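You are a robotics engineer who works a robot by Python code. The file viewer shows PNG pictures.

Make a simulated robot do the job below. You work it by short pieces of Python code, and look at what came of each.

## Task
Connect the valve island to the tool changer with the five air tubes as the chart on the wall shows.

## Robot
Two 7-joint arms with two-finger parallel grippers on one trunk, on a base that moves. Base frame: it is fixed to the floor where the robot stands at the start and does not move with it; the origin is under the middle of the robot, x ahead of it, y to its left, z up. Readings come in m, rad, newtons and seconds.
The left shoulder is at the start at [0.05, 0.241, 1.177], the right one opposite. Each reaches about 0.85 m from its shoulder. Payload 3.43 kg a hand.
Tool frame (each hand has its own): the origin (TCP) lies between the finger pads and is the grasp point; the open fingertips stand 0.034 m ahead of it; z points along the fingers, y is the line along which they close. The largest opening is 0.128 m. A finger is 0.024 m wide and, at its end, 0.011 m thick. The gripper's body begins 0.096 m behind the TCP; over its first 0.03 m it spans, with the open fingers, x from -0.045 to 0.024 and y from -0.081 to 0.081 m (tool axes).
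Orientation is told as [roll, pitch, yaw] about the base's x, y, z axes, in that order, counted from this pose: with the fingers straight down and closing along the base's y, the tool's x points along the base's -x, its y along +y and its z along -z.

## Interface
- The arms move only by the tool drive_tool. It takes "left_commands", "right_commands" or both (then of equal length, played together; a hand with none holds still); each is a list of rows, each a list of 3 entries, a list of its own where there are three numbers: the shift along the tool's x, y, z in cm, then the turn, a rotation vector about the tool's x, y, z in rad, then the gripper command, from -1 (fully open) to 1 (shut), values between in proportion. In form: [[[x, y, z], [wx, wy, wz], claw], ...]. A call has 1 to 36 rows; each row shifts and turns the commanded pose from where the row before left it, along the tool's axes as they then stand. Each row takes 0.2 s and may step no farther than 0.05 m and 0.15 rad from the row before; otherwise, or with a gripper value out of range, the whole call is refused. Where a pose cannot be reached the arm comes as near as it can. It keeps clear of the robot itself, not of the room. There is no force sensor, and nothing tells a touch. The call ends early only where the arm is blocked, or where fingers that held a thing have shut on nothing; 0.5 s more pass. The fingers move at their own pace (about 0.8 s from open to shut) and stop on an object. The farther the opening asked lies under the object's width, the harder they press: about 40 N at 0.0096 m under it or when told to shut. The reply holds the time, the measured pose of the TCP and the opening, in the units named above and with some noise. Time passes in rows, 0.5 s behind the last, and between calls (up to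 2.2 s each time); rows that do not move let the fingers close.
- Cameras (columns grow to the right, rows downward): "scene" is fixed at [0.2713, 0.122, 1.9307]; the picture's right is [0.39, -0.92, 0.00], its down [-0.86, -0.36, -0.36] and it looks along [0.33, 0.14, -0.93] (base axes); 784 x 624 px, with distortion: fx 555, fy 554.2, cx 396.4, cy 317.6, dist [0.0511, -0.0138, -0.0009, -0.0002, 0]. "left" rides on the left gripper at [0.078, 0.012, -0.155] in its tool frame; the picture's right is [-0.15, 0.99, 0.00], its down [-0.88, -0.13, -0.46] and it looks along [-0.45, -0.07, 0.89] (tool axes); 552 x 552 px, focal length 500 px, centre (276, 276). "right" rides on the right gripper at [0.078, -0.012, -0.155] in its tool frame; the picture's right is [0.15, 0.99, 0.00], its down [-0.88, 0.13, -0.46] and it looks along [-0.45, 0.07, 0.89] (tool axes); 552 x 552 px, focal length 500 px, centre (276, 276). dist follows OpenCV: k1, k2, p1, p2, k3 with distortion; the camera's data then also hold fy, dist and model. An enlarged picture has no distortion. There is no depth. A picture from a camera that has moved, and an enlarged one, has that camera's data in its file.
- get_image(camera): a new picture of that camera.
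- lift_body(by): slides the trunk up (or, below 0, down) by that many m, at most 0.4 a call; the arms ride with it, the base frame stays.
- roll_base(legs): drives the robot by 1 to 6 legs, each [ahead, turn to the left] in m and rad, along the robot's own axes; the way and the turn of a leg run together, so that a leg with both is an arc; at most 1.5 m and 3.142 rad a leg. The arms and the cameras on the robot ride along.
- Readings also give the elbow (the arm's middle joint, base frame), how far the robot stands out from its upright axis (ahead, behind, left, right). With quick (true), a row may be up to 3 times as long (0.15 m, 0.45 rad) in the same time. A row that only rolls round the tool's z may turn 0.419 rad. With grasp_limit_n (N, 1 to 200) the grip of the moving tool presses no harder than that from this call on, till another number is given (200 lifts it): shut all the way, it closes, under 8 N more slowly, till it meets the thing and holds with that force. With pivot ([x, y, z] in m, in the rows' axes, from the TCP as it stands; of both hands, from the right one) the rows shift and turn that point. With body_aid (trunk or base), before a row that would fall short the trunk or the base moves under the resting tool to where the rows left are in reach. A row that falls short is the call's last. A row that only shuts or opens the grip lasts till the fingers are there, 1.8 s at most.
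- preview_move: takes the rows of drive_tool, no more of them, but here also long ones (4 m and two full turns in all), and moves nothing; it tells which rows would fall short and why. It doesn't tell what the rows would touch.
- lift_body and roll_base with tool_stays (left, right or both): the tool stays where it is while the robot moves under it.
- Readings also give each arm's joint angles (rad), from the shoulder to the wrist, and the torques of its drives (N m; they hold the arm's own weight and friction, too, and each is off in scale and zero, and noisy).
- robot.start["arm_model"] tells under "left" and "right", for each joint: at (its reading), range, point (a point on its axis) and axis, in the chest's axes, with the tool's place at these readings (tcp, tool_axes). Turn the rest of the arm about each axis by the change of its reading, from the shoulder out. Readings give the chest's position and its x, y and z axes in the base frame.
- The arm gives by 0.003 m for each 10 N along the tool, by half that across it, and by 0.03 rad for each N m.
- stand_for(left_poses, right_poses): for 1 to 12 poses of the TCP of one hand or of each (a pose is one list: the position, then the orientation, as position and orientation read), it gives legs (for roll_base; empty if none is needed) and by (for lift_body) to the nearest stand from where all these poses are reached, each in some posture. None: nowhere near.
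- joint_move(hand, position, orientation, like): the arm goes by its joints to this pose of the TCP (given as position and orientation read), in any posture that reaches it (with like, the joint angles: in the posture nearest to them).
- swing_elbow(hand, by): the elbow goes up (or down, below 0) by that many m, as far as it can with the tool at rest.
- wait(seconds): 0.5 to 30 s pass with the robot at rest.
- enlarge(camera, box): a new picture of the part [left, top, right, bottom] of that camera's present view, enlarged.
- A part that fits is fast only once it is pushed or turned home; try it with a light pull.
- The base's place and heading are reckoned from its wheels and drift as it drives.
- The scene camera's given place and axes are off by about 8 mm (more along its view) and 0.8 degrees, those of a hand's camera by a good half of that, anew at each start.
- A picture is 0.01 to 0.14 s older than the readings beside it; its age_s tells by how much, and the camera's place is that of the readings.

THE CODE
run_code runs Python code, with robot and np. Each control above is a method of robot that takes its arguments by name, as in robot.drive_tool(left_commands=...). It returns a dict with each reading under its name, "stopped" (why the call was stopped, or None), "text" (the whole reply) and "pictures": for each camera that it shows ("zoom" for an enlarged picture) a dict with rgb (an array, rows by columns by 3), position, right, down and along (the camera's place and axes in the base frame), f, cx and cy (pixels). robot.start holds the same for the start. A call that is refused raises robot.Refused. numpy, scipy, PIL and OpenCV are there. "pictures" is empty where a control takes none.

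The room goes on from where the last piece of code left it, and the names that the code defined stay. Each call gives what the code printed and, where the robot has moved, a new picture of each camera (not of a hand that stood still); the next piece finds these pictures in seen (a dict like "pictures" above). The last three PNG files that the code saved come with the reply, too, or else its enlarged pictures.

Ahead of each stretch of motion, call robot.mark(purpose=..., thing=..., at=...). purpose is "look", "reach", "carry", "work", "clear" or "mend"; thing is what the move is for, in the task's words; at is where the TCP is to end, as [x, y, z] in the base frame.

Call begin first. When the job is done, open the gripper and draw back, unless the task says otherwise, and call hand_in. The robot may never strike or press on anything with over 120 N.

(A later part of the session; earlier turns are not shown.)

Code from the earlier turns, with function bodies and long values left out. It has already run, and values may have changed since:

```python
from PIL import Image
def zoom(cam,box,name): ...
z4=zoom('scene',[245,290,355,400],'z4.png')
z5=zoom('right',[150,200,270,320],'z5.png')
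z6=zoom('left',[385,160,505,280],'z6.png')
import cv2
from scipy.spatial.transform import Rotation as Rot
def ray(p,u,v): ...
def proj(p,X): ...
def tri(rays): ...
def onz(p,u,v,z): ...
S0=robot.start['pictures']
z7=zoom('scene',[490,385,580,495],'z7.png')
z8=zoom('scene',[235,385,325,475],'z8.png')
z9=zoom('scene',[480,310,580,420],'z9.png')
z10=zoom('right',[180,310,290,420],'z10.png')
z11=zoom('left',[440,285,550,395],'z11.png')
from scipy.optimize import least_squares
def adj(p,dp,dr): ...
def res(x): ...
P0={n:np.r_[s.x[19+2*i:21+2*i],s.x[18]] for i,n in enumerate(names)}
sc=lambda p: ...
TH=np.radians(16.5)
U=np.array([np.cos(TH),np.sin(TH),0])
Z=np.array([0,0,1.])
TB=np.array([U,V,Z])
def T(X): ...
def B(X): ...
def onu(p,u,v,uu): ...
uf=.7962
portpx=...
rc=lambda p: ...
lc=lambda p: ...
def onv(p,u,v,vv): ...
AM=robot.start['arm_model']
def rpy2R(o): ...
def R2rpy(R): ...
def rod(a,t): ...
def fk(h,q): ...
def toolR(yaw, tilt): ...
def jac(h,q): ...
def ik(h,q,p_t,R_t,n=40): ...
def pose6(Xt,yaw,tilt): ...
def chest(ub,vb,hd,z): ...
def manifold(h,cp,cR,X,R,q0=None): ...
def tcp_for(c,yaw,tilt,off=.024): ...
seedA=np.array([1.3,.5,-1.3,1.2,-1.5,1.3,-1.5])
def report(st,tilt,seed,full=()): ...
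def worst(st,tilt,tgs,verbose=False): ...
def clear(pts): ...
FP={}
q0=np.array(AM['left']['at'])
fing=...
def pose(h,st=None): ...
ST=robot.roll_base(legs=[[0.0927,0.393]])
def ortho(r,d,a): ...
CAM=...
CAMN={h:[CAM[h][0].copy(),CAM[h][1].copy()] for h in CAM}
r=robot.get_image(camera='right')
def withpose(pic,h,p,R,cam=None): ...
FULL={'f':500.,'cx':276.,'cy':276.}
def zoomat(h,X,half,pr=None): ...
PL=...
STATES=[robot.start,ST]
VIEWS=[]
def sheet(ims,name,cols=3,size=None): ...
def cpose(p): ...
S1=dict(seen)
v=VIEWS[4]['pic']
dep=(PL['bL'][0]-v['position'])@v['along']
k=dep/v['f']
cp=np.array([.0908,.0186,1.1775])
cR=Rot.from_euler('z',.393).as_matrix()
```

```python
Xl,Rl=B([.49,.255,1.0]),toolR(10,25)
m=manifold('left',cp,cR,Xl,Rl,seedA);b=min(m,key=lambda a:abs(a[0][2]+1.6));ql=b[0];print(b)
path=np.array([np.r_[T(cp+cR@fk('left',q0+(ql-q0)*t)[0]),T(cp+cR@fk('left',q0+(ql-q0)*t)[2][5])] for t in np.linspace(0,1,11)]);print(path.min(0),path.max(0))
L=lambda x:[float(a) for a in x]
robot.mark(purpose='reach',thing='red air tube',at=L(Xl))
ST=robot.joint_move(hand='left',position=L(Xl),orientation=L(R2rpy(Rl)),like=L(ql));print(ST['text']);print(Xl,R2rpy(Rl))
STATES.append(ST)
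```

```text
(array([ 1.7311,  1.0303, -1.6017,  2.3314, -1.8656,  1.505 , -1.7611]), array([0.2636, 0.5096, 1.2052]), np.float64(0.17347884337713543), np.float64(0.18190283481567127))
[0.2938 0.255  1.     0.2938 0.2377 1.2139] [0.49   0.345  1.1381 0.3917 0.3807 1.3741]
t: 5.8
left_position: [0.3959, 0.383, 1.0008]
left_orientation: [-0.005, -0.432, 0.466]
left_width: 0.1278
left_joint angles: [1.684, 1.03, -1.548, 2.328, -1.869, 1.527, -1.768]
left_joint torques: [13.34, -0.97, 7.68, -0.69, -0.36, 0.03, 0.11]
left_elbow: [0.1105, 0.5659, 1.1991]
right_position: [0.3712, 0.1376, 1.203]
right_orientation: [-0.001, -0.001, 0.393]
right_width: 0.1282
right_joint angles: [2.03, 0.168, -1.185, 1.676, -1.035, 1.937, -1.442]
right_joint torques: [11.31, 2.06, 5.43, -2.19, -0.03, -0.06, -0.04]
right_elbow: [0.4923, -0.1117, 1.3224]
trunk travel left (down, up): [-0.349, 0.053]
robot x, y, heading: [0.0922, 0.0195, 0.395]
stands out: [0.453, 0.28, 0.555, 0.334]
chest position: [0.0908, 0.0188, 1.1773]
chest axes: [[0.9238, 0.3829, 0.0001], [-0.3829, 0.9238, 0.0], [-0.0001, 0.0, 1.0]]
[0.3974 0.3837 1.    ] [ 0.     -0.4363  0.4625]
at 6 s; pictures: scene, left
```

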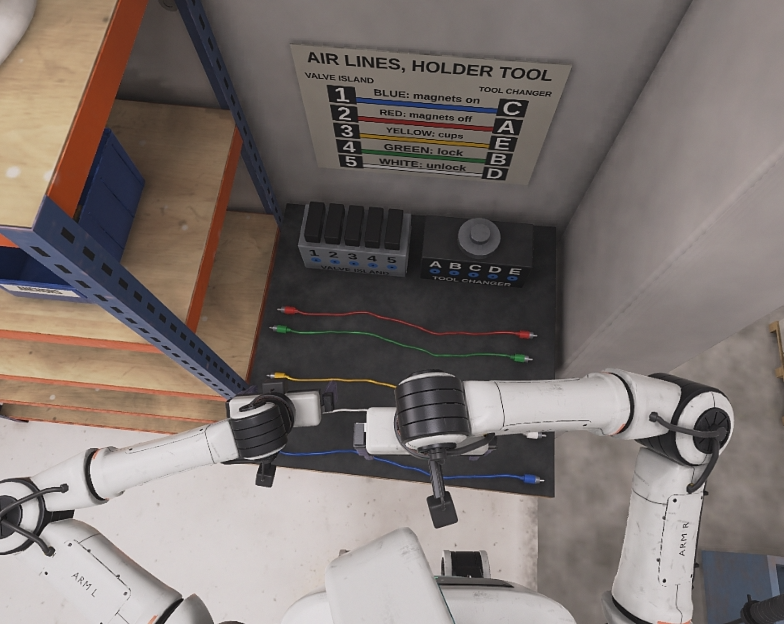

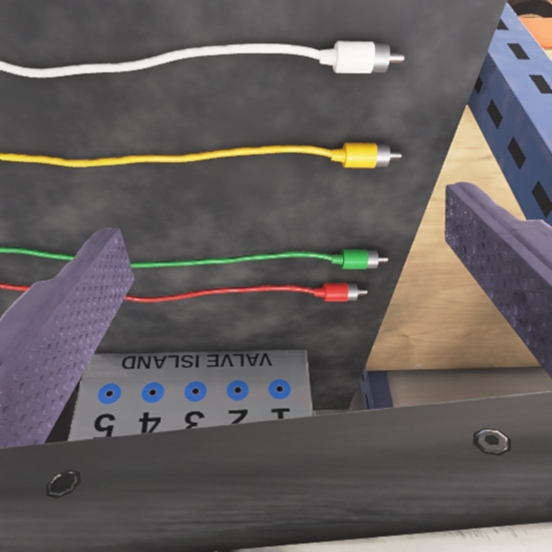

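```python
from scipy.ndimage import map_coordinates,gaussian_filter
S2=dict(seen)
for n in['wL','yL','gL','rL']:
    VIEWS.append(dict(h='left',s=2,n=n,pic=zoomat('left',PL[n][0]-.013*PL[n][1],60)))
for n,h,p in[('bR','right',z5),('wR','right',z5),('yR','right',z10),('gR','right',z10),('bL','left',z6),('gL','left',z11)]:VIEWS.append(dict(h=h,s=0,n=n,pic=p))
for n,p in[('bR',z7),('wR',z7),('yR',z9),('gR',z9),('rR',z9),('bL',z8),('wL',z8),('yL',z4),('gL',z4),('rL',z4)]:VIEWS.append(dict(h='scene',s=0,n=n,pic=p))
D=dict(rb=.0075,rc=.0069,rp=.0026,lp=.009,lc=.008,lb=.027,lt=.035)
def prof(s):
    return np.select([s>D['lp'],s>0,s>-D['lc'],s>-D['lb'],s>-D['lt']],[0,D['rp'],D['rc'],D['rb'],.0029+(s+D['lt'])/.008*.0009],0)
def contours(o,a):
    # camera frame; o = centre of collar's face, a = axis towards tip. returns points,tangents,ids
    w=-o-(-o@a)*a;dist=np.linalg.norm(w);e1=w/dist;e2=np.cross(a,e1);P=[];Tn=[]
    for r,s0,s1,n in((D['rb'],-D['lb']+.002,-D['lc']-.001,12),(D['rc'],-D['lc']+.001,-.001,6),(D['rp'],.001,D['lp']-.003,5)):
        c=r/dist
        for sg in(-1,1):
            for s in np.linspace(s0,s1,n):P.append(o+s*a+r*(c*e1+sg*np.sqrt(1-c*c)*e2));Tn.append(a)
    for r,s,n in((D['rb'],-D['lc'],36),(D['rc'],0,36),(.0029,-D['lt'],12),(.0018,D['lp'],10)):
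        for t in(np.arange(n)+.5)/n*2*np.pi:
            if np.cos(t)*(1 if s>-.02 else -1)>.15:P.append(o+s*a+r*(np.cos(t)*e1+np.sin(t)*e2));Tn.append(-np.sin(t)*e1+np.cos(t)*e2)
    for t in(np.arange(36)+.5)/36*2*np.pi:  # rounded rear edge, far side
        if np.cos(t)<-.15 and abs(np.sin(t))>.62:
            er=np.cos(t)*e1+np.sin(t)*e2;c=o+(-D['lb']+.001)*a+(D['rb']-.001)*er;tn=-np.sin(t)*e1+np.cos(t)*e2
            nn=np.cross(tn,c);nn/=np.linalg.norm(nn);nn*=np.sign(nn@(er-a));P.append(c+.001*nn);Tn.append(tn)
    return np.array(P),np.array(Tn)
def visible(P,o,a):
    d=-P/np.linalg.norm(P,axis=1)[:,None];Q=P[:,None]+d[:,None]*np.linspace(.0006,.04,80)[None,:,None]-o
    s=Q@a;r=np.linalg.norm(Q-s[...,None]*a,axis=2);return ~(r<prof(s)-.0002).any(1)
def pj(pic,P):P=np.atleast_2d(P);return np.c_[P[:,0]/P[:,2]*pic['f']+pic['cx'],P[:,1]/P[:,2]*pic['f']+pic['cy']]
def grads(pic,sig):
    im=pic['rgb'].astype(np.float32);g=cv2.GaussianBlur(im,(0,0),sig);return cv2.Sobel(g,cv2.CV_32F,1,0)/8*sig,cv2.Sobel(g,cv2.CV_32F,0,1)/8*sig
def edge(G,xy,n):
    x=(xy[...,0]-.5).astype(np.float32);y=(xy[...,1]-.5).astype(np.float32)
    gx=cv2.remap(G[0],x,y,cv2.INTER_LINEAR);gy=cv2.remap(G[1],x,y,cv2.INTER_LINEAR)
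    return np.linalg.norm(gx*n[:,None,0:1]+gy*n[:,None,1:2],axis=-1)
def normals(pic,P,Tn):
    p=pj(pic,P);t=pj(pic,P+1e-4*Tn)-p;t/=np.linalg.norm(t,axis=1)[:,None];return p,np.c_[-t[:,1],t[:,0]]
def edgefit(pic,model,x0,prior,vis,search,shift):
    P,Tn=model(x0);m=vis(x0,P);p,n=normals(pic,P[m],Tn[m]);x=x0.copy()
    if search:
        g=np.arange(-search,search+1,2.);S=np.stack(np.meshgrid(g,g),-1).reshape(-1,2)
        sc_=np.sqrt(edge(grads(pic,3),p[:,None]+S[None],n)).sum(0);x=shift(x,S[sc_.argmax()]);x0=x.copy()
    G=grads(pic,1.3)
    for rng in(12,8,5,3):
        P,Tn=model(x);m=vis(x,P);p,n=normals(pic,P[m],Tn[m]);ts=np.arange(-rng,rng+.01,.25)
        E=edge(G,p[:,None]+n[:,None]*ts[None,:,None],n);k=(E*np.exp(-.5*(ts/rng)**2)).argmax(1);ok=(E[np.arange(len(k)),k]>3)&(k>0)&(k<len(ts)-1);q=p+n*ts[k][:,None]
        f=lambda y:np.r_[(((pj(pic,model(y)[0][m])-q)*n).sum(1))[ok],prior(y,x0)]
        s=least_squares(f,x,loss='soft_l1',f_scale=.7,x_scale=np.r_[[.001]*3,[.05]*(len(x)-3)]);x=s.x
    r=f(x)[:ok.sum()];im=pic['rgb'].copy()
    for a_ in pj(pic,model(x)[0][m]):cv2.circle(im,(int(a_[0]),int(a_[1])),1,(255,0,255),-1)
    return x,float(np.median(np.abs(r))),float((np.abs(r)<1.5).sum()/len(ok)),im
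def basis(a):
    e1=np.cross(a,[0,0,1.]);e1/=np.linalg.norm(e1);return e1,np.cross(a,e1)
def fitplug(pic,o,a,search=80,sa=.02,sd=.004,extra=None):
    e1,e2=basis(a);ax=lambda x:(a+x[3]*e1+x[4]*e2)/np.linalg.norm(a+x[3]*e1+x[4]*e2)
    def shift(x,s):x=x.copy();x[:2]+=s/pic['f']*x[2];return x
    vis=lambda x,P:visible(P,x[:3],ax(x))&(extra(P) if extra else True)
    x,e,fr,im=edgefit(pic,lambda x:contours(x[:3],ax(x)),np.r_[o,0,0],lambda x,x0:[x[3]/sa,x[4]/sa,(x[2]-x0[2])/sd],vis,search,shift)
    return x[:3],ax(x),e,fr,im
def incam(pic,X,isdir=False):
    p,R=cpose(pic);return R.T@(np.array(X)-(0 if isdir else p))
ims=[]
for v in VIEWS:
    q={'scene':sc,'left':lc,'right':rc}[v['h']](v['pic']) if v['s']==0 else v['pic']
    o0=incam(q,PL[v['n']][0]);o,a,e,fr,im=fitplug(v['pic'],o0,incam(q,PL[v['n']][1],True));v['o'],v['a']=o,a
    print(v['h'],v['s'],v['n'],o,round(o[2]/o0[2],3),round(e,2),round(fr,2))
    c=pj(v['pic'],o-.013*a)[0].astype(int);ims.append(cv2.getRectSubPix(im,(400,200),(int(c[0]),int(c[1]))))
sheet(ims,'a.png',4)
```

```text
right 1 bR [-0.2352 -0.2025  0.4609] 1.009 0.31 0.95
right 1 wR [-0.2558 -0.1294  0.4923] 0.999 0.25 0.98
right 1 rL [0.2236 0.163  0.6515] 1.01 0.28 0.93
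right 1 bL [ 0.2767 -0.091   0.5189] 1.004 0.27 0.91
left 1 bL [ 0.022  -0.0287  0.4727] 1.002 0.27 0.96
left 1 wL [0.0216 0.0444 0.509 ] 1.0 0.27 0.95
left 1 yL [0.0384 0.101  0.5412] 1.007 0.24 0.96
left 2 wL [ 0.0579 -0.1147  0.2633] 1.004 0.26 0.93
left 2 yL [ 0.0697 -0.0759  0.3153] 1.01 0.48 0.89
left 2 gL [ 0.0785 -0.013   0.3935] 1.004 0.24 0.94
left 2 rL [0.0677 0.0136 0.4243] 1.001 0.25 0.93
right 0 bR [-0.1084 -0.0461  0.5384] 1.004 0.24 0.95
right 0 wR [-0.0992  0.0273  0.5749] 1.002 0.23 0.92
right 0 yR [-0.0762  0.0797  0.6066] 1.01 0.25 0.91
right 0 gR [-0.0487  0.1554  0.6417] 1.003 0.25 0.9
left 0 bL [ 0.1427 -0.0866  0.4432] 1.006 0.19 0.97
left 0 gL [0.2669 0.1037 0.5384] 1.004 0.24 0.95
scene 0 bR [0.2657 0.3035 1.0424] 1.005 0.22 0.94
scene 0 wR [0.2781 0.2266 1.0719] 1.005 0.23 0.95
scene 0 yR [0.2706 0.1685 1.0959] 1.007 0.24 0.94
scene 0 gR [0.2678 0.0844 1.1346] 1.013 0.23 0.91
scene 0 rR [0.2801 0.0365 1.1444] 1.006 0.23 0.94
scene 0 bL [-0.2561  0.2535  1.068 ] 1.007 0.22 0.85
scene 0 wL [-0.2441  0.1777  1.0991] 1.01 0.3 0.86
scene 0 yL [-0.2524  0.1175  1.1248] 1.012 0.25 0.91
scene 0 gL [-0.2563  0.022   1.1652] 1.016 0.19 0.95
scene 0 rL [-0.2412 -0.017   1.1707] 1.008 0.24 0.93
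at 6 s; pictures: a.png
```

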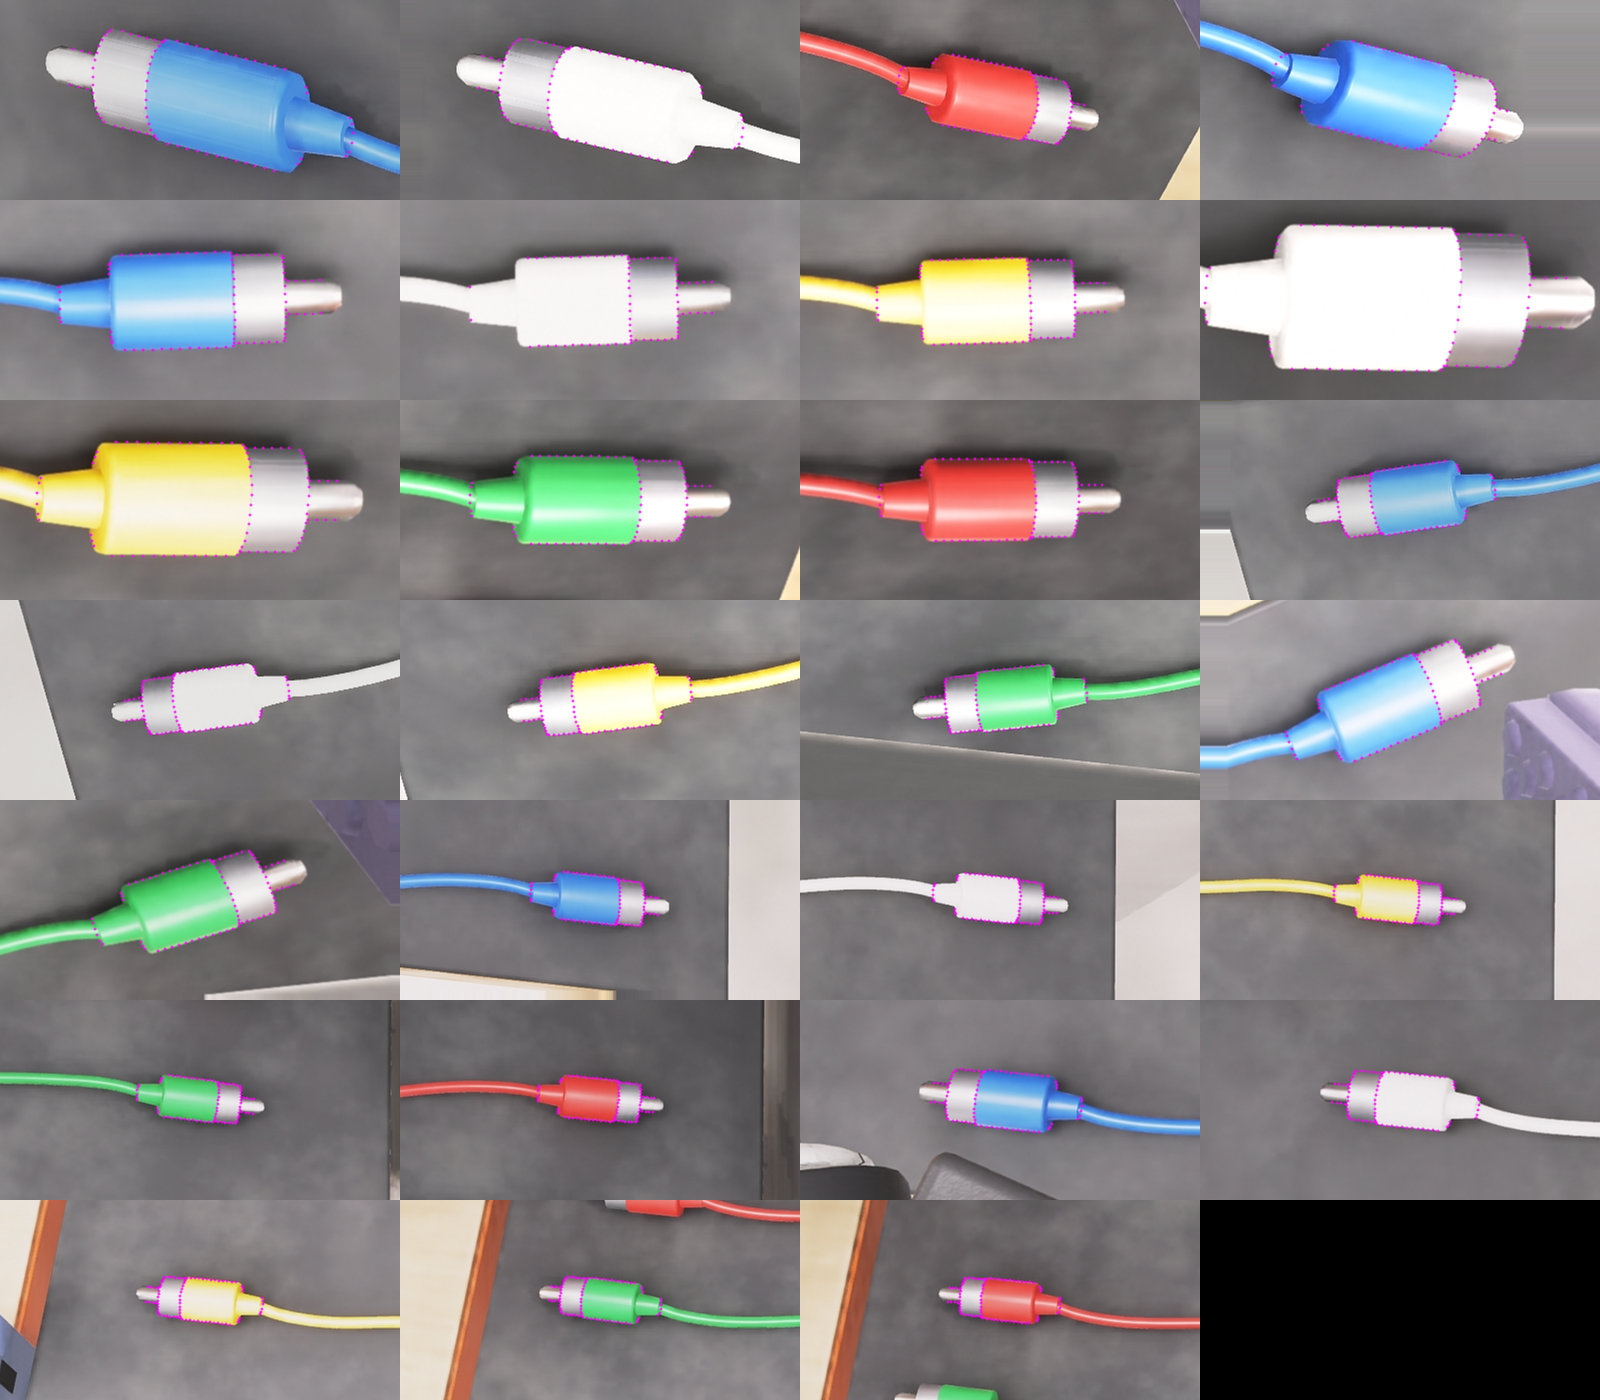

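```python
PORT={k:onu(sc(p),u,v,uf) for k,(p,u,v) in portpx.items()}
za=zoomat('left',(PORT['1']+PORT['2'])/2,50);zb=zoomat('left',PORT['4'],70)
sheet([za['rgb'],zb['rgb']],'a.png',size=800)
```

```text
at 6 s; pictures: a.png
```

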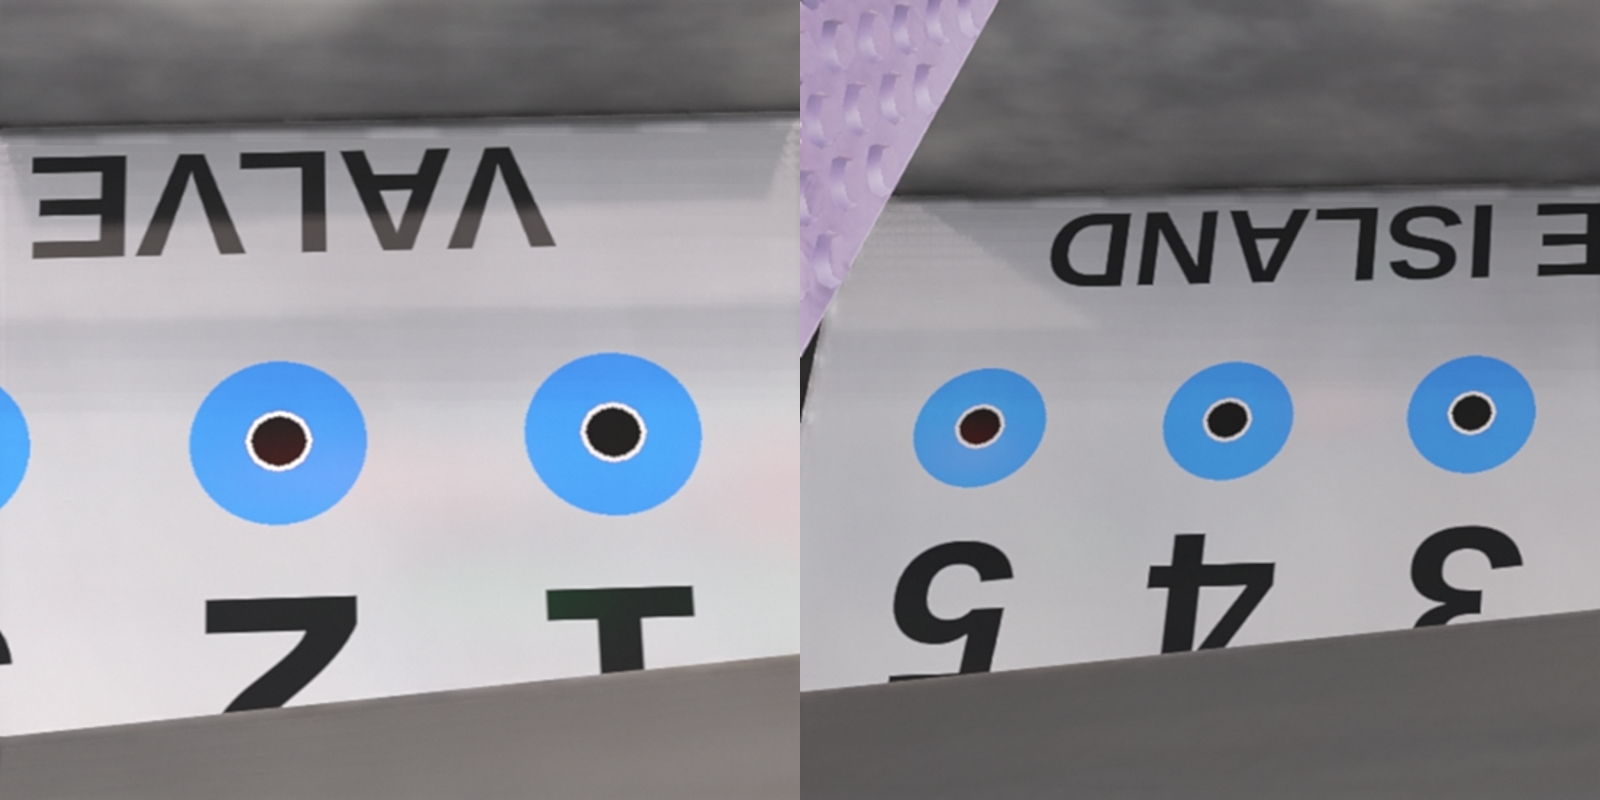

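```python
RR=.01056
def fitring(pic,c,nrm,search=60,extra=None,sd=.002):
    e1,e2=basis(nrm);t=np.arange(48)/48*2*np.pi;C=np.outer(np.cos(t),e1)+np.outer(np.sin(t),e2);Tn=-np.outer(np.sin(t),e1)+np.outer(np.cos(t),e2)
    def shift(x,s):x=x.copy();x[:2]+=s/pic['f']*x[2];return x
    im=pic['rgb'].astype(np.float32);bl=np.clip(im[...,2]-im[...,0],0,255);q=dict(pic);q['rgb']=np.dstack([bl]*3).astype(np.uint8)
    def vis(x,P):
        p=pj(pic,P);H,W=bl.shape
        return (p[:,0]>3)&(p[:,0]<W-3)&(p[:,1]>3)&(p[:,1]<H-3)&(extra(P) if extra else True)
    x,e,fr,_=edgefit(q,lambda x:(x[:3]+RR*C,Tn),np.array(c,float),lambda x,x0:[(x[2]-x0[2])/sd],vis,search,shift)
    o=pic['rgb'].copy()
    for a_ in pj(pic,np.r_[x+RR*C,x+.0033*C[::4]]):cv2.circle(o,(int(a_[0]),int(a_[1])),1,(255,0,255),-1)
    return x,e,fr,o
RV=[dict(h='scene',s=0,n=k,pic=p) for k,(p,u,v) in portpx.items()]+[dict(h='left',s=2,n=k,pic=za if k in'12' else zb) for k in'12345']
for v in RV:
    q=sc(v['pic']) if v['s']==0 else v['pic'];c0=incam(q,PORT[v['n']])
    v['o'],e,fr,im=fitring(v['pic'],c0,incam(q,U,True),50 if v['s'] else 10);print(v['n'],v['o'],round(v['o'][2]/c0[2],3),round(e,2),round(fr,2))
CP={(0,'left'):S0['left'],(0,'right'):S0['right'],(1,'left'):S1['left'],(1,'right'):S1['right'],(2,'left'):S2['left']}
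def meas(s,h):  # tool pose from reading and from the camera's data
    p,R=pose(h,STATES[s]);cp_,cR_=cpose(CP[(s,h)]);R2=cR_@CAMN[h][1].T;p2=cp_-R2@CAMN[h][0]
    return (p+p2)/2,Rot.from_matrix([R,R2]).mean().as_matrix(),R.T@(p2-p),Rot.from_matrix(R.T@R2).as_rotvec()
for k in CP:print(k,meas(*k)[2:])
FING=[(h,(u-pic['cx'])/pic['f'],(v-pic['cy'])/pic['f'],sy*robot.start[h+'_width']/2,sx) for h in fing for pic,u,v,sy,sx in fing[h]]
PN=list(PL);rv=lambda r:Rot.from_rotvec(r).as_matrix()
def BA(verbose=True):
    keys=sorted({(v['s'],v['h']) for v in VIEWS+RV if v['h']!='scene'});M={k:meas(*k)[:2] for k in keys};sp,sR=cpose(S0['scene'])
    def unpack(x):
        d={};d['cam']={h:[CAMN[h][0]+x[6+6*i:9+6*i],rv(x[9+6*i:12+6*i])@CAMN[h][1]] for i,h in enumerate(('left','right'))}
        d['view']={(0,'scene'):(sp+x[:3],rv(x[3:6])@sR)};d['tool']={}
        for i,k in enumerate(keys):
            y=x[64+6*i:70+6*i];p=M[k][0]+y[:3];R=rv(y[3:])@M[k][1]
            if k[0]==0:G=rv([0,0,x[20]]);p=G@p+[x[18],x[19],0];R=G@R
            d['tool'][k]=(p,R);c=d['cam'][k[1]];d['view'][k]=(p+R@c[0],R@c[1])
        d['PL']={n:[np.array([x[22+3*i],x[23+3*i],x[21]]),np.array([np.cos(x[24+3*i]),np.sin(x[24+3*i]),0])] for i,n in enumerate(PN)}
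        vv=np.array([-np.sin(x[52]),np.cos(x[52]),0]);uu=np.cross(vv,Z)
        d['PORT']={k:x[53:56]-vv*(x[56]*(i%5)+x[57]*(i//5))+uu*x[58]*(i//5) for i,k in enumerate('12345ABCDE')};d['u']=uu
        return d
    def f(x):
        d=unpack(x);r=[]
        for v in VIEWS:
            p,R=d['view'][(v['s'],v['h'])];o,a=d['PL'][v['n']]
            for s_ in(0,-.027):
                X=R.T@(o+s_*a-p);Y=v['o']+s_*v['a'];r+=list((X[:2]/X[2]-Y[:2]/Y[2])/np.hypot(.0002,.00015/X[2]))
            r.append((Y[2]/X[2]-1-x[62])/.006)
        for v in RV:
            p,R=d['view'][(v['s'],v['h'])];X=R.T@(d['PORT'][v['n']]-p);Y=v['o'];r+=list((X[:2]/X[2]-Y[:2]/Y[2])/np.hypot(.0002,.0001/X[2]));r.append((Y[2]/X[2]-1-x[63])/.01)
        for h,a_,b_,y,sx in FING:
            c=d['cam'][h];X=c[1].T@(np.array([sx*x[59],y+np.sign(y)*x[60],x[61]])-c[0]);r+=list((X[:2]/X[2]-[a_,b_])/.0015)
        r+=list(x[:3]/.006)+list(x[3:6]/.009)
        for i in(6,12):r+=list(x[i:i+3]/.003)+list(x[i+3:i+6]/.005)
        r+=list(x[18:21]/[.003,.003,.008])+[x[58]/.001,(x[59]-.0117)/.0005,x[60]/.0006,(x[61]-.034)/.0006,(x[56]-.04)/.0003]
        r+=list(x[64:]/np.tile([.0005]*3+[.0012]*3,len(keys)))
        return np.array(r)
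    x0=np.zeros(64+6*len(keys));x0[21]=PL['rL'][0][2]
    for i,n in enumerate(PN):x0[22+3*i:25+3*i]=[*PL[n][0][:2],np.arctan2(PL[n][1][1],PL[n][1][0])]
    x0[52]=TH;x0[53:56]=PORT['1'];x0[56]=.04;x0[57]=.25;x0[59]=.0117;x0[61]=.034
    s=least_squares(f,x0,x_scale=.001,loss='soft_l1',f_scale=2);sd=np.sqrt(np.diag(np.linalg.inv(s.jac.T@s.jac)));x=s.x
    if verbose:
        print('cost',s.cost,len(s.fun),'max',np.abs(s.fun).max(),np.abs(s.fun).argmax())
        for n,a_,b_ in(('scene',0,6),('left',6,12),('right',12,18),('se2',18,21),('plug z, rL',21,25),('ports',52,59),('finger',59,62),('scale',62,64)):print(n,x[a_:b_],'+-',sd[a_:b_])
    return unpack(x)
sol=BA()
for n in PN:print(n,T(sol['PL'][n][0]),T(sol['PL'][n][1]))
for n in'15AE':print(n,T(sol['PORT'][n]))
```

```text
1 [-0.1683 -0.1209  1.1651] 1.0 0.04 1.0
2 [-0.1285 -0.117   1.1633] 1.0 0.02 1.0
3 [-0.0888 -0.1131  1.1613] 1.0 0.02 1.0
4 [-0.0493 -0.1092  1.1594] 1.0 0.02 1.0
5 [-0.0095 -0.1053  1.1578] 1.0 0.02 1.0
A [ 0.0797 -0.0966  1.1529] 1.0 0.13 1.0
B [ 0.1195 -0.0927  1.1511] 1.0 0.01 1.0
C [ 0.1592 -0.0888  1.1494] 1.0 0.04 1.0
D [ 0.1987 -0.0849  1.1478] 1.0 0.05 1.0
E [ 0.2386 -0.081   1.1459] 1.0 0.0 1.0
1 [0.0035 0.1086 0.4798] 0.995 0.13 1.0
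2 [-0.0366  0.1094  0.4785] 0.998 0.03 1.0
3 [-0.0767  0.11    0.4765] 1.0 0.04 1.0
4 [-0.1165  0.1103  0.4734] 0.999 0.05 1.0
5 [-0.1568  0.1109  0.4708] 0.999 0.02 1.0
(0, 'left') (array([ 0.0007, -0.0009, -0.0002]), array([ 0.0002,  0.0007, -0.0005]))
(0, 'right') (array([-0.003 ,  0.0002,  0.0007]), array([0.0012, 0.0003, 0.0009]))
(1, 'left') (array([ 0.0005, -0.0012,  0.0001]), array([0.0018, 0.0014, 0.0016]))
(1, 'right') (array([-0.0017,  0.0022,  0.0004]), array([-0.0038,  0.0001,  0.0003]))
(2, 'left') (array([-0.0019,  0.0002,  0.0009]), array([-0.0002, -0.0018,  0.0008]))
cost 23.182884054930568 252 max 2.436005518845884 209
scene [-0.0021  0.0018  0.0084  0.007   0.005   0.0012] +- [0.0035 0.0026 0.0018 0.0024 0.0035 0.0015]
left [-0.0024 -0.0044  0.0027  0.0004  0.0019 -0.0108] +- [0.0005 0.0004 0.0012 0.0016 0.0018 0.0015]
right [-0.0033  0.0073  0.0017 -0.0024 -0.0049  0.0063] +- [0.0005 0.0004 0.0012 0.0017 0.0017 0.0015]
se2 [-0.0002  0.0015  0.0004] +- [0.0007 0.0008 0.0013]
plug z, rL [0.857  0.5707 0.522  1.8542] +- [0.0012 0.0011 0.0009 0.0082]
ports [0.2912 0.6879 0.4928 0.8947 0.0399 0.2497 0.0001] +- [0.0022 0.0012 0.0009 0.0013 0.0001 0.0005 0.0004]
finger [0.0117 0.0004 0.034 ] +- [0.0001 0.0004 0.0006]
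scale [0.0034 0.0007] +- [0.002  0.0032]
rL [0.6954 0.3384 0.857 ] [0.0046 1.     0.    ]
rR [ 0.6947 -0.185   0.857 ] [ 0.0019 -1.      0.    ]
gL [0.6528 0.3468 0.857 ] [0.0269 0.9996 0.    ]
gR [ 0.643  -0.1766  0.857 ] [-0.0084 -1.      0.    ]
yL [0.5522 0.3326 0.857 ] [-0.002  1.     0.   ]
yR [ 0.5539 -0.1908  0.857 ] [ 0.0031 -1.      0.    ]
wL [0.4891 0.3178 0.857 ] [-0.0008  1.      0.    ]
wR [ 0.4928 -0.2056  0.857 ] [ 0.0084 -1.      0.    ]
bL [0.4072 0.321  0.857 ] [-0.0015  1.      0.    ]
bR [ 0.4097 -0.2025  0.857 ] [ 0.005 -1.     0.   ]
1 [0.7996 0.2771 0.8947]
5 [0.8001 0.1174 0.8947]
A [0.8005 0.0274 0.8947]
E [ 0.801  -0.1324  0.8947]
at 6 s; pictures: none, as the robot has not moved
```

```python
from math import comb
def adopt(sol):
    global CAM,PL,PORT,UA
    CAM=sol['cam'];PL=sol['PL'];PORT=sol['PORT'];UA=sol['u']
adopt(sol)
TILT=np.radians(22);A_T=np.array([-np.cos(TILT),0,np.sin(TILT)]);DN_T=np.array([np.sin(TILT),0,np.cos(TILT)])
O_T=np.array([.012,0,.034])+.0255*A_T-.0065*DN_T
def hold_pose(o,a,ot=O_T):
    R=rpy2R([0,-TILT,np.arctan2(a[1],a[0])]);return np.array(o)-R@ot,R
claw=lambda w:float(np.clip(1-2*w/.128,-1,1))
CMD={h:pose(h) for h in('left','right')};GR={'left':.128,'right':.128}
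def bez(P,s):n=len(P)-1;return sum(comb(n,i)*s**i*(1-s)**(n-i)*np.array(P[i]) for i in range(n+1))
def ease(t,k=.3):
    t=np.clip(t,0,1);return np.where(t<k,t*t/(2*k),np.where(t>1-k,1-k-(1-t)**2/(2*k),t-k/2))/(1-k)
def seg(start,goal,n,ctrl=(),w0=None,w1=None,rot=(0,1),gw=(0,1),tw=(0,1)):
    (p0,Ra),(p1,Rb)=start[:2],goal[:2];r=Rot.from_matrix(Ra.T@Rb).as_rotvec();out=[];w1=w0 if w1 is None else w1
    for i in range(1,n+1):
        t=np.clip((i/n-tw[0])/(tw[1]-tw[0]),0,1);s=float(ease(t));sr=float(ease((t-rot[0])/(rot[1]-rot[0])));g=np.clip((i/n-gw[0])/(gw[1]-gw[0]),0,1)
        out.append((bez([p0,*ctrl,p1],s),Ra@rv(r*sr),w0+(w1-w0)*g))
    return out
def rows(h,tr):
    p,R=CMD[h];o=[]
    for p2,R2,w in tr:o.append([L(100*R.T@(p2-p)),L(Rot.from_matrix(R.T@R2).as_rotvec()),claw(w)]);p,R=p2,R2
    return o
def simulate(trs):
    cp_=np.array(ST['chest position']);cR_=np.array(ST['chest axes']).T;G={}
    for h,tr in trs.items():
        q=np.array(ST[h+'_joint angles']);cl=[];mg=[];es=[];rg=np.array(AM[h]['range']);G[h]=[];ch=[]
        for p,R,w in tr:
            q,e=ik(h,q,cR_.T@(p-cp_),cR_.T@R);pts=fk(h,q)[2];W=np.array([T(cp_+cR_@pts[i]) for i in(1,3,5)]);cl.append(clear(W));es.append(e);mg.append(np.minimum(q-rg[:,0],rg[:,1]-q).min())
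            hp=np.array([[x,y,z] for x in(-.045,-.01,.024) for y in(-.081,-.04,0,.04,.081) for z in(-.096,-.126)]+[[.1,.025,-.17],[.1,-.025,-.17],[-.07,0,-.16],[0,0,.034]])
            g=(p+hp@R.T)@TB.T;G[h].append(g);ch.append(min(np.hypot(np.maximum(.507-g[:,0],0),np.maximum(.40-g[:,1],0)).min(),np.hypot(np.maximum(.635-g[:,0],0),np.maximum(g[:,1]+.255,0)).min()))
        r_=rows(h,tr)
        print(h,'arm clr %.3f hand clr %.3f margin %.2f err %.4f'%(min(cl),min(ch),min(mg),max(es)),'q',np.round(q,2),'step %.1f cm %.3f rad'%(max(np.linalg.norm(a[0]) for a in r_),max(np.linalg.norm(a[1]) for a in r_)))
    if len(G)==2:print('hand gap %.3f'%min(np.linalg.norm(a[:,None]-b[None],axis=2).min() for a,b in zip(G['left'],G['right'])))
    print(robot.preview_move(**{h+'_commands':rows(h,tr) for h,tr in trs.items()})['text'])
def go(trs,**kw):
    global ST
    ST=robot.drive_tool(**{h+'_commands':rows(h,tr) for h,tr in trs.items()},**kw);STATES.append(ST)
    if ST['stopped']:print('STOPPED',ST['stopped'],ST['text'])
    for h,tr in trs.items():
        CMD[h]=tr[-1][:2];GR[h]=tr[-1][2];p,R=pose(h)
        print(h,'tcp',T(p),'err mm',np.round(1e3*T(p-CMD[h][0]),1),'mrad',np.round(1e3*T(Rot.from_matrix(R@CMD[h][1].T).as_rotvec())),'w',ST[h+'_width'],'elbow',np.round(T(ST[h+'_elbow']),3),'\n   q',ST[h+'_joint angles'],'tq',ST[h+'_joint torques'])
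    print('t',ST['t'],'chest z',ST['chest position'][2]);return ST
HS=('left','right');SIDE={'left':'L','right':'R'}
trs={}
for h in HS:
    p,R=hold_pose(*PL['r'+SIDE[h]]);g=(p+.035*Z,R)
    trs[h]=seg(CMD[h],g,19,ctrl=[g[0]+.07*Z-.03*U-.02*PL['r'+SIDE[h]][1]],w0=.128,w1=.032,gw=(0,.6))
simulate(trs)
```

```text
left arm clr 0.077 hand clr 0.055 margin 0.19 err 0.0000 q [ 1.52  0.25 -1.61  0.78 -1.92  1.66 -1.15] step 2.2 cm 0.105 rad
right arm clr 0.097 hand clr 0.079 margin 0.07 err 0.0000 q [ 1.58  0.27 -1.74  0.99 -1.73  1.72 -0.76] step 4.6 cm 0.128 rad
hand gap 0.139
every row is in reach
at 6 s; pictures: scene
```

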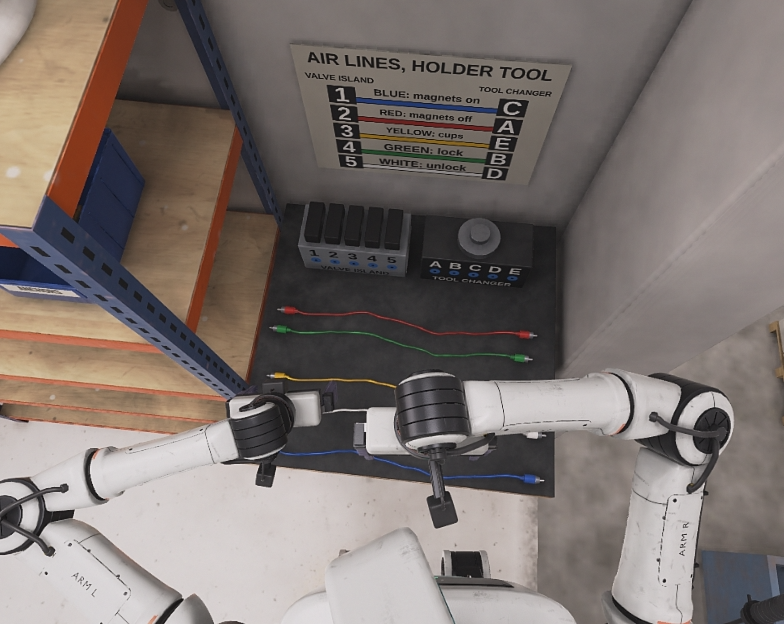

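```python
robot.mark(purpose='reach',thing='red air tube',at=L(trs['left'][-1][0]))
go(trs);
```

```text
left tcp [0.6969 0.3112 0.922 ] err mm [ 1.6 -0.1  0.5] mrad [ 4. -9. -2.] w 0.0318 elbow [0.416 0.325 1.16 ] 
   q [1.52, 0.246, -1.602, 0.77, -1.934, 1.656, -1.159] tq [23.65, 1.07, 5.49, 0.03, -0.41, 0.1, 0.08]
right tcp [ 0.6942 -0.1565  0.9197] err mm [-0.4  1.4 -1.8] mrad [-1. -1.  2.] w 0.0317 elbow [ 0.477 -0.263  1.21 ] 
   q [1.703, 0.232, -2.002, 0.995, -1.504, 1.592, -0.747] tq [17.41, 0.52, 4.63, -1.24, -0.39, 0.19, -0.07]
t 10.0 chest z 1.1768
at 10 s; pictures: scene, right, left
```

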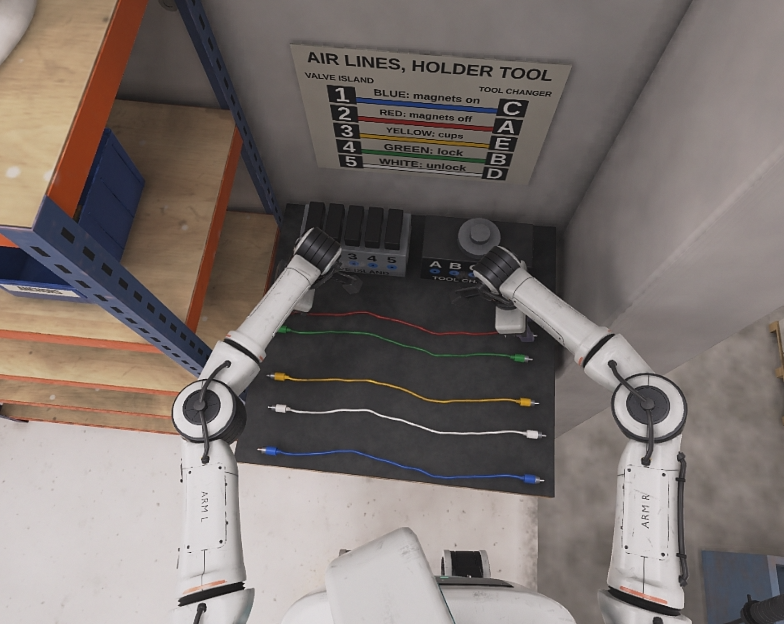

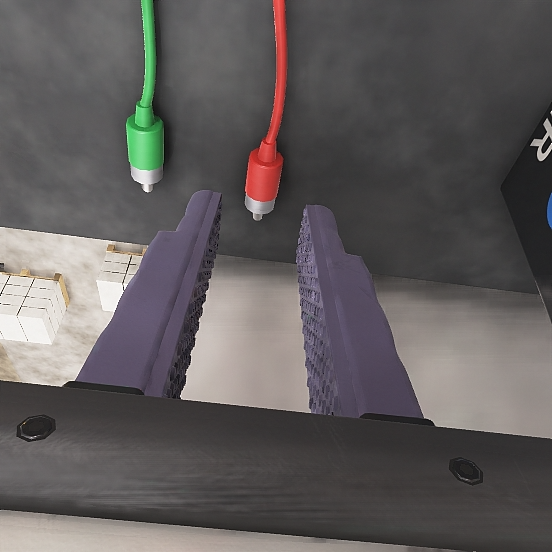

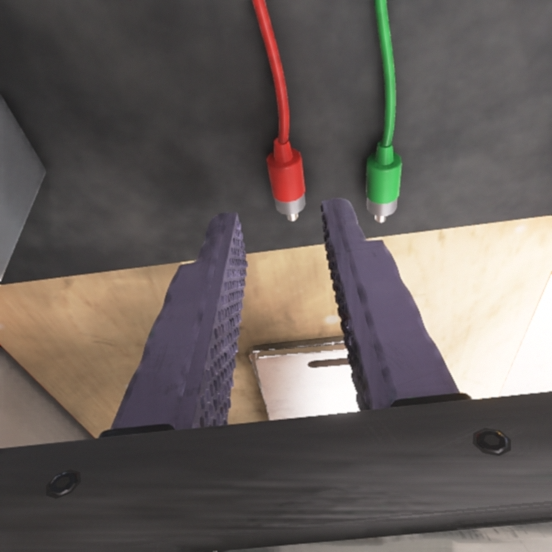

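```python
def cur(h):
    s=len(STATES)-1
    if (s,h) not in CP:CP[(s,h)]={k:v for k,v in robot.get_image(camera=h)['pictures'][h].items()}
    return meas(s,h)[:2]
def addplug(h,n,ims,store=True,search=40):
    pr=cur(h);pic=zoomat(h,PL[n][0]-.013*PL[n][1],60,pr);q=withpose(pic,h,*pr);o0=incam(q,PL[n][0])
    o,a,e,fr,im=fitplug(pic,o0,incam(q,PL[n][1],True),search,sa=.01);ims.append(im)
    if store:VIEWS.append(dict(h=h,s=len(STATES)-1,n=n,pic=pic,o=o,a=a))
    print(h,n,'d mm',np.round(1e3*(o-o0),1),round(e,2),round(fr,2));return o,a
ims=[]
for h in HS:
    for k in'rg':addplug(h,k+SIDE[h],ims)
    z=zoomat(h,cur(h)[0]+cur(h)[1]@[0,0,.034],70);FP[h+'32']=z;ims.append(z['rgb'])
sheet(ims,'a.png')
sol=BA()
for h in HS:
    p,R=sol['tool'][(3,h)];print(h,meas(3,h)[2:],T(p-CMD[h][0]),'plug in tool',R.T@(sol['PL']['r'+SIDE[h]][0]+.035*Z-p),O_T)
for n in PN:print(n,T(sol['PL'][n][0]),T(sol['PL'][n][1]))
```

```text
left rL d mm [ 0.7 -0.3  2.4] 0.28 0.95
left gL d mm [ 0.7 -0.3  1.4] 0.28 0.96
right rR d mm [-0.6 -0.3  3. ] 0.26 0.96
right gR d mm [-0.7 -0.2  1.6] 0.31 0.9
cost 27.4167534795807 284 max 2.42642735815838 229
scene [-0.0005  0.0022  0.0093  0.0063  0.0069  0.0013] +- [0.003  0.0025 0.0012 0.0022 0.0028 0.001 ]
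left [-0.0025 -0.0044  0.002   0.0002  0.0034 -0.0106] +- [0.0004 0.0004 0.0006 0.0014 0.0015 0.0011]
right [-0.0033  0.0073  0.0011 -0.0023 -0.0038  0.0061] +- [0.0004 0.0004 0.0006 0.0015 0.0014 0.0012]
se2 [-0.0002  0.0012  0.0004] +- [0.0006 0.0008 0.0012]
plug z, rL [0.857  0.5701 0.5217 1.8548] +- [0.0006 0.0004 0.0004 0.0059]
ports [0.2914 0.6875 0.4926 0.8945 0.04   0.2497 0.0002] +- [0.0018 0.0005 0.0005 0.0008 0.0001 0.0003 0.0004]
finger [0.0117 0.0005 0.034 ] +- [0.0001 0.0002 0.0006]
scale [0.0033 0.0005] +- [0.0016 0.0028]
left (array([ 0.0002, -0.002 ,  0.0001]), array([-0.001 , -0.0028, -0.0009])) [ 0.0027 -0.0003  0.0005] plug in tool [-0.0138  0.0035  0.0382] [-0.0141  0.      0.0375]
right (array([-0.0001,  0.0016, -0.0008]), array([-0.0023,  0.0003,  0.0005])) [ 0.0004  0.0016 -0.0012] plug in tool [-0.0162 -0.001   0.0371] [-0.0141  0.      0.0375]
rL [0.6948 0.3383 0.857 ] [0.004 1.    0.   ]
rR [ 0.6942 -0.1852  0.857 ] [-0.0016 -1.      0.    ]
gL [0.6523 0.3467 0.857 ] [0.0238 0.9997 0.    ]
gR [ 0.6426 -0.1768  0.857 ] [-0.0166 -0.9999  0.    ]
yL [0.5518 0.3325 0.857 ] [-0.002  1.     0.   ]
yR [ 0.5535 -0.1911  0.857 ] [ 0.0032 -1.      0.    ]
wL [0.4886 0.3178 0.857 ] [-0.0009  1.      0.    ]
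wR [ 0.4924 -0.2059  0.857 ] [ 0.0085 -1.      0.    ]
bL [0.4067 0.321  0.857 ] [-0.0015  1.      0.    ]
bR [ 0.4093 -0.2028  0.857 ] [ 0.005 -1.     0.   ]
at 10 s; pictures: a.png
```

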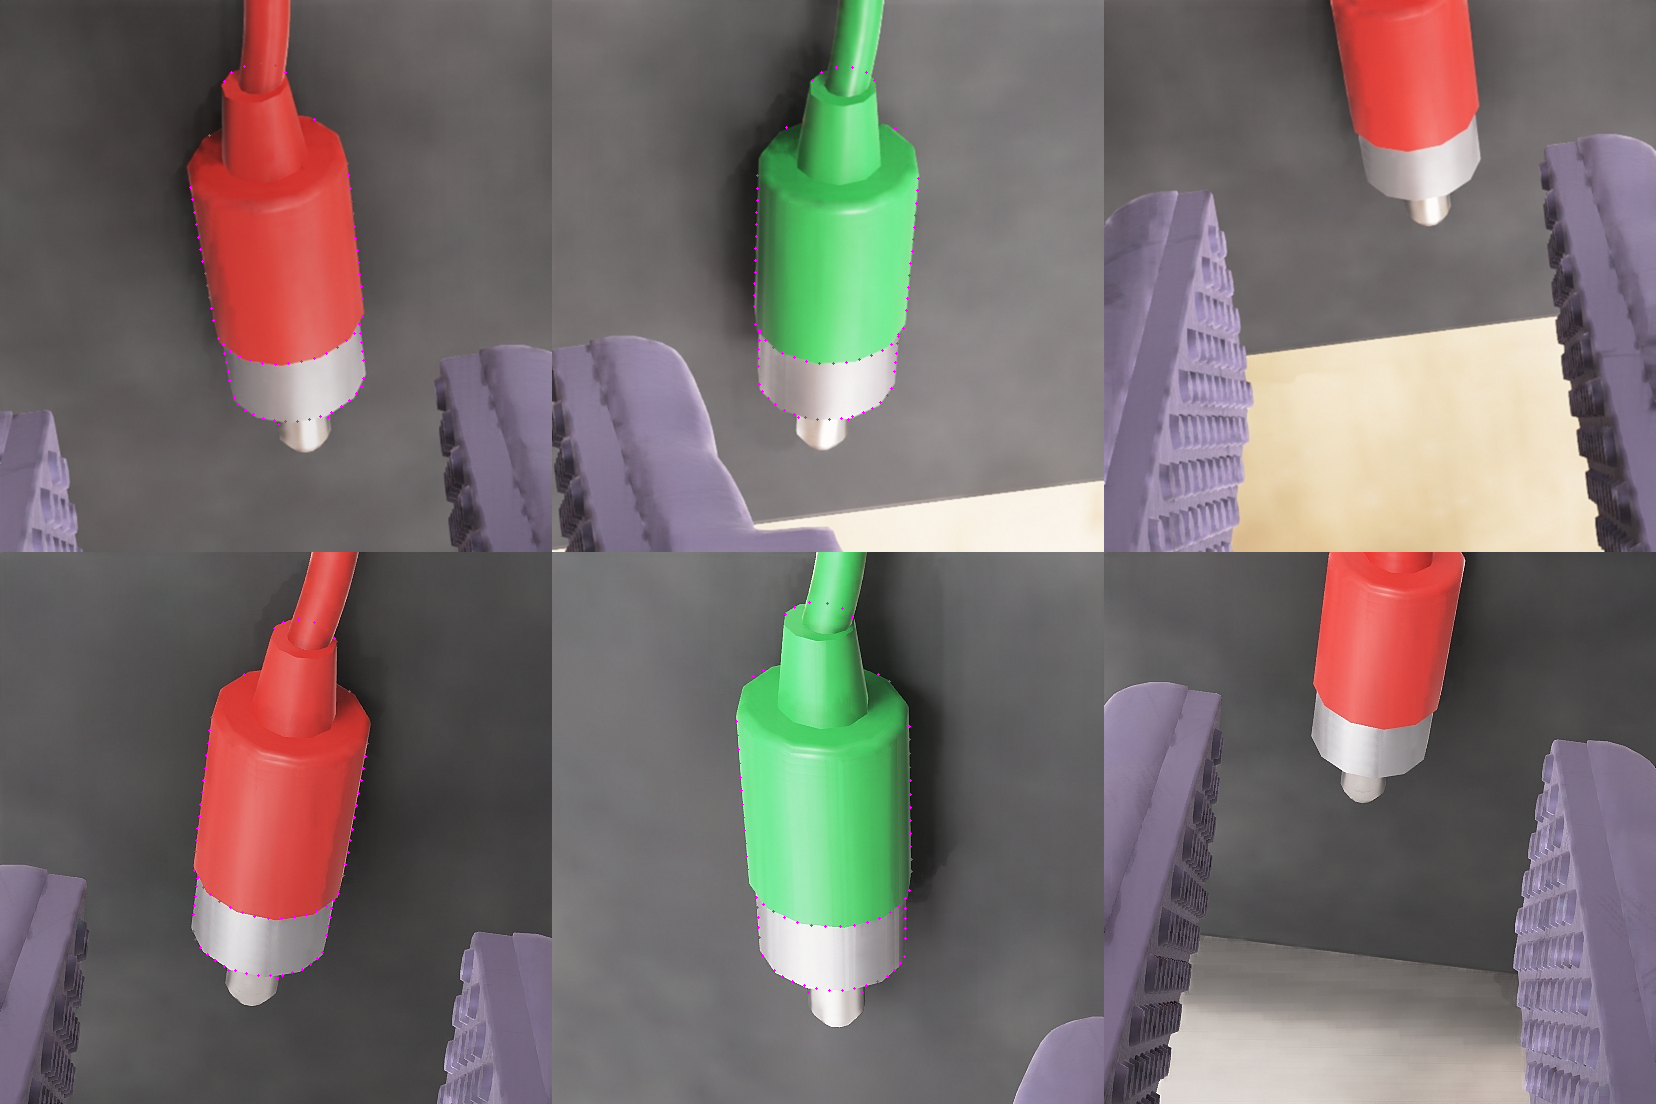

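```python
adopt(sol);trs={}
for h in HS:
    CMD[h]=sol['tool'][(3,h)];g=hold_pose(*PL['r'+SIDE[h]])
    trs[h]=seg(CMD[h],g,6,ctrl=[g[0]+.012*Z],w0=.032)
robot.mark(purpose='reach',thing='red air tube',at=L(trs['left'][-1][0]))
go(trs)
def fingermask(h,w):
    c,Rc=CAM[h]
    def f(P):
        Q=P@Rc.T+c;d=c-Q;d/=np.linalg.norm(d,axis=1)[:,None];S=Q[:,None]+d[:,None]*np.linspace(0,.07,141)[None,:,None]
        return ~((np.abs(S[...,0])<.013)&(S[...,2]<.035)&(np.abs(S[...,1])>w/2-.0012)&(np.abs(S[...,1])<w/2+.017)).any(1)
    return f
def inhand(h,ims,ot=None,at=None,sa=.05,sd=.004,search=24):
    ot=O_T if ot is None else ot;at=A_T if at is None else at
    pr=cur(h);pic=zoomat(h,pr[0]+pr[1]@(ot-.012*at),70,pr);c,Rc=CAM[h]
    o,a,e,fr,im=fitplug(pic,Rc.T@(ot-c),Rc.T@at,search,sa=sa,sd=sd,extra=fingermask(h,ST[h+'_width']));ims.append(im)
    o=c+Rc@o;a=Rc@a;d=o-O_T
    print(h,'plug in hand: fwd %.1f side %.1f down %.1f mm; yaw %.1f pitch(down) %.1f deg; fit %.2f %.2f'%(1e3*d@A_T,1e3*d[1],1e3*d@DN_T,np.degrees(a[1]),np.degrees(a@DN_T),e,fr));return o,a
ims=[]
for h in HS:inhand(h,ims,sa=.01)
sheet(ims,'a.png')
```

```text
left tcp [0.6937 0.3121 0.8872] err mm [-1.   0.9  0.7] mrad [ 5.  1. -3.] w 0.0318 elbow [0.414 0.323 1.143] 
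   q [1.464, 0.244, -1.618, 0.763, -1.944, 1.606, -1.145] tq [23.65, 0.26, 5.46, -0.49, -0.35, 0.11, 0.06]
right tcp [ 0.6939 -0.1588  0.8857] err mm [-0.4 -0.7 -0.8] mrad [-2. -2. -2.] w 0.0317 elbow [ 0.477 -0.26   1.191] 
   q [1.642, 0.223, -2.016, 0.97, -1.527, 1.543, -0.735] tq [17.33, 0.55, 4.53, -1.22, -0.36, 0.22, -0.03]
t 11.7 chest z 1.1768
left plug in hand: fwd 1.0 side -1.0 down 1.8 mm; yaw 0.2 pitch(down) -1.5 deg; fit 0.28 0.96
right plug in hand: fwd 1.4 side -0.4 down 1.0 mm; yaw -0.0 pitch(down) -0.9 deg; fit 0.29 0.97
at 12 s; pictures: scene, right, left, a.png
```

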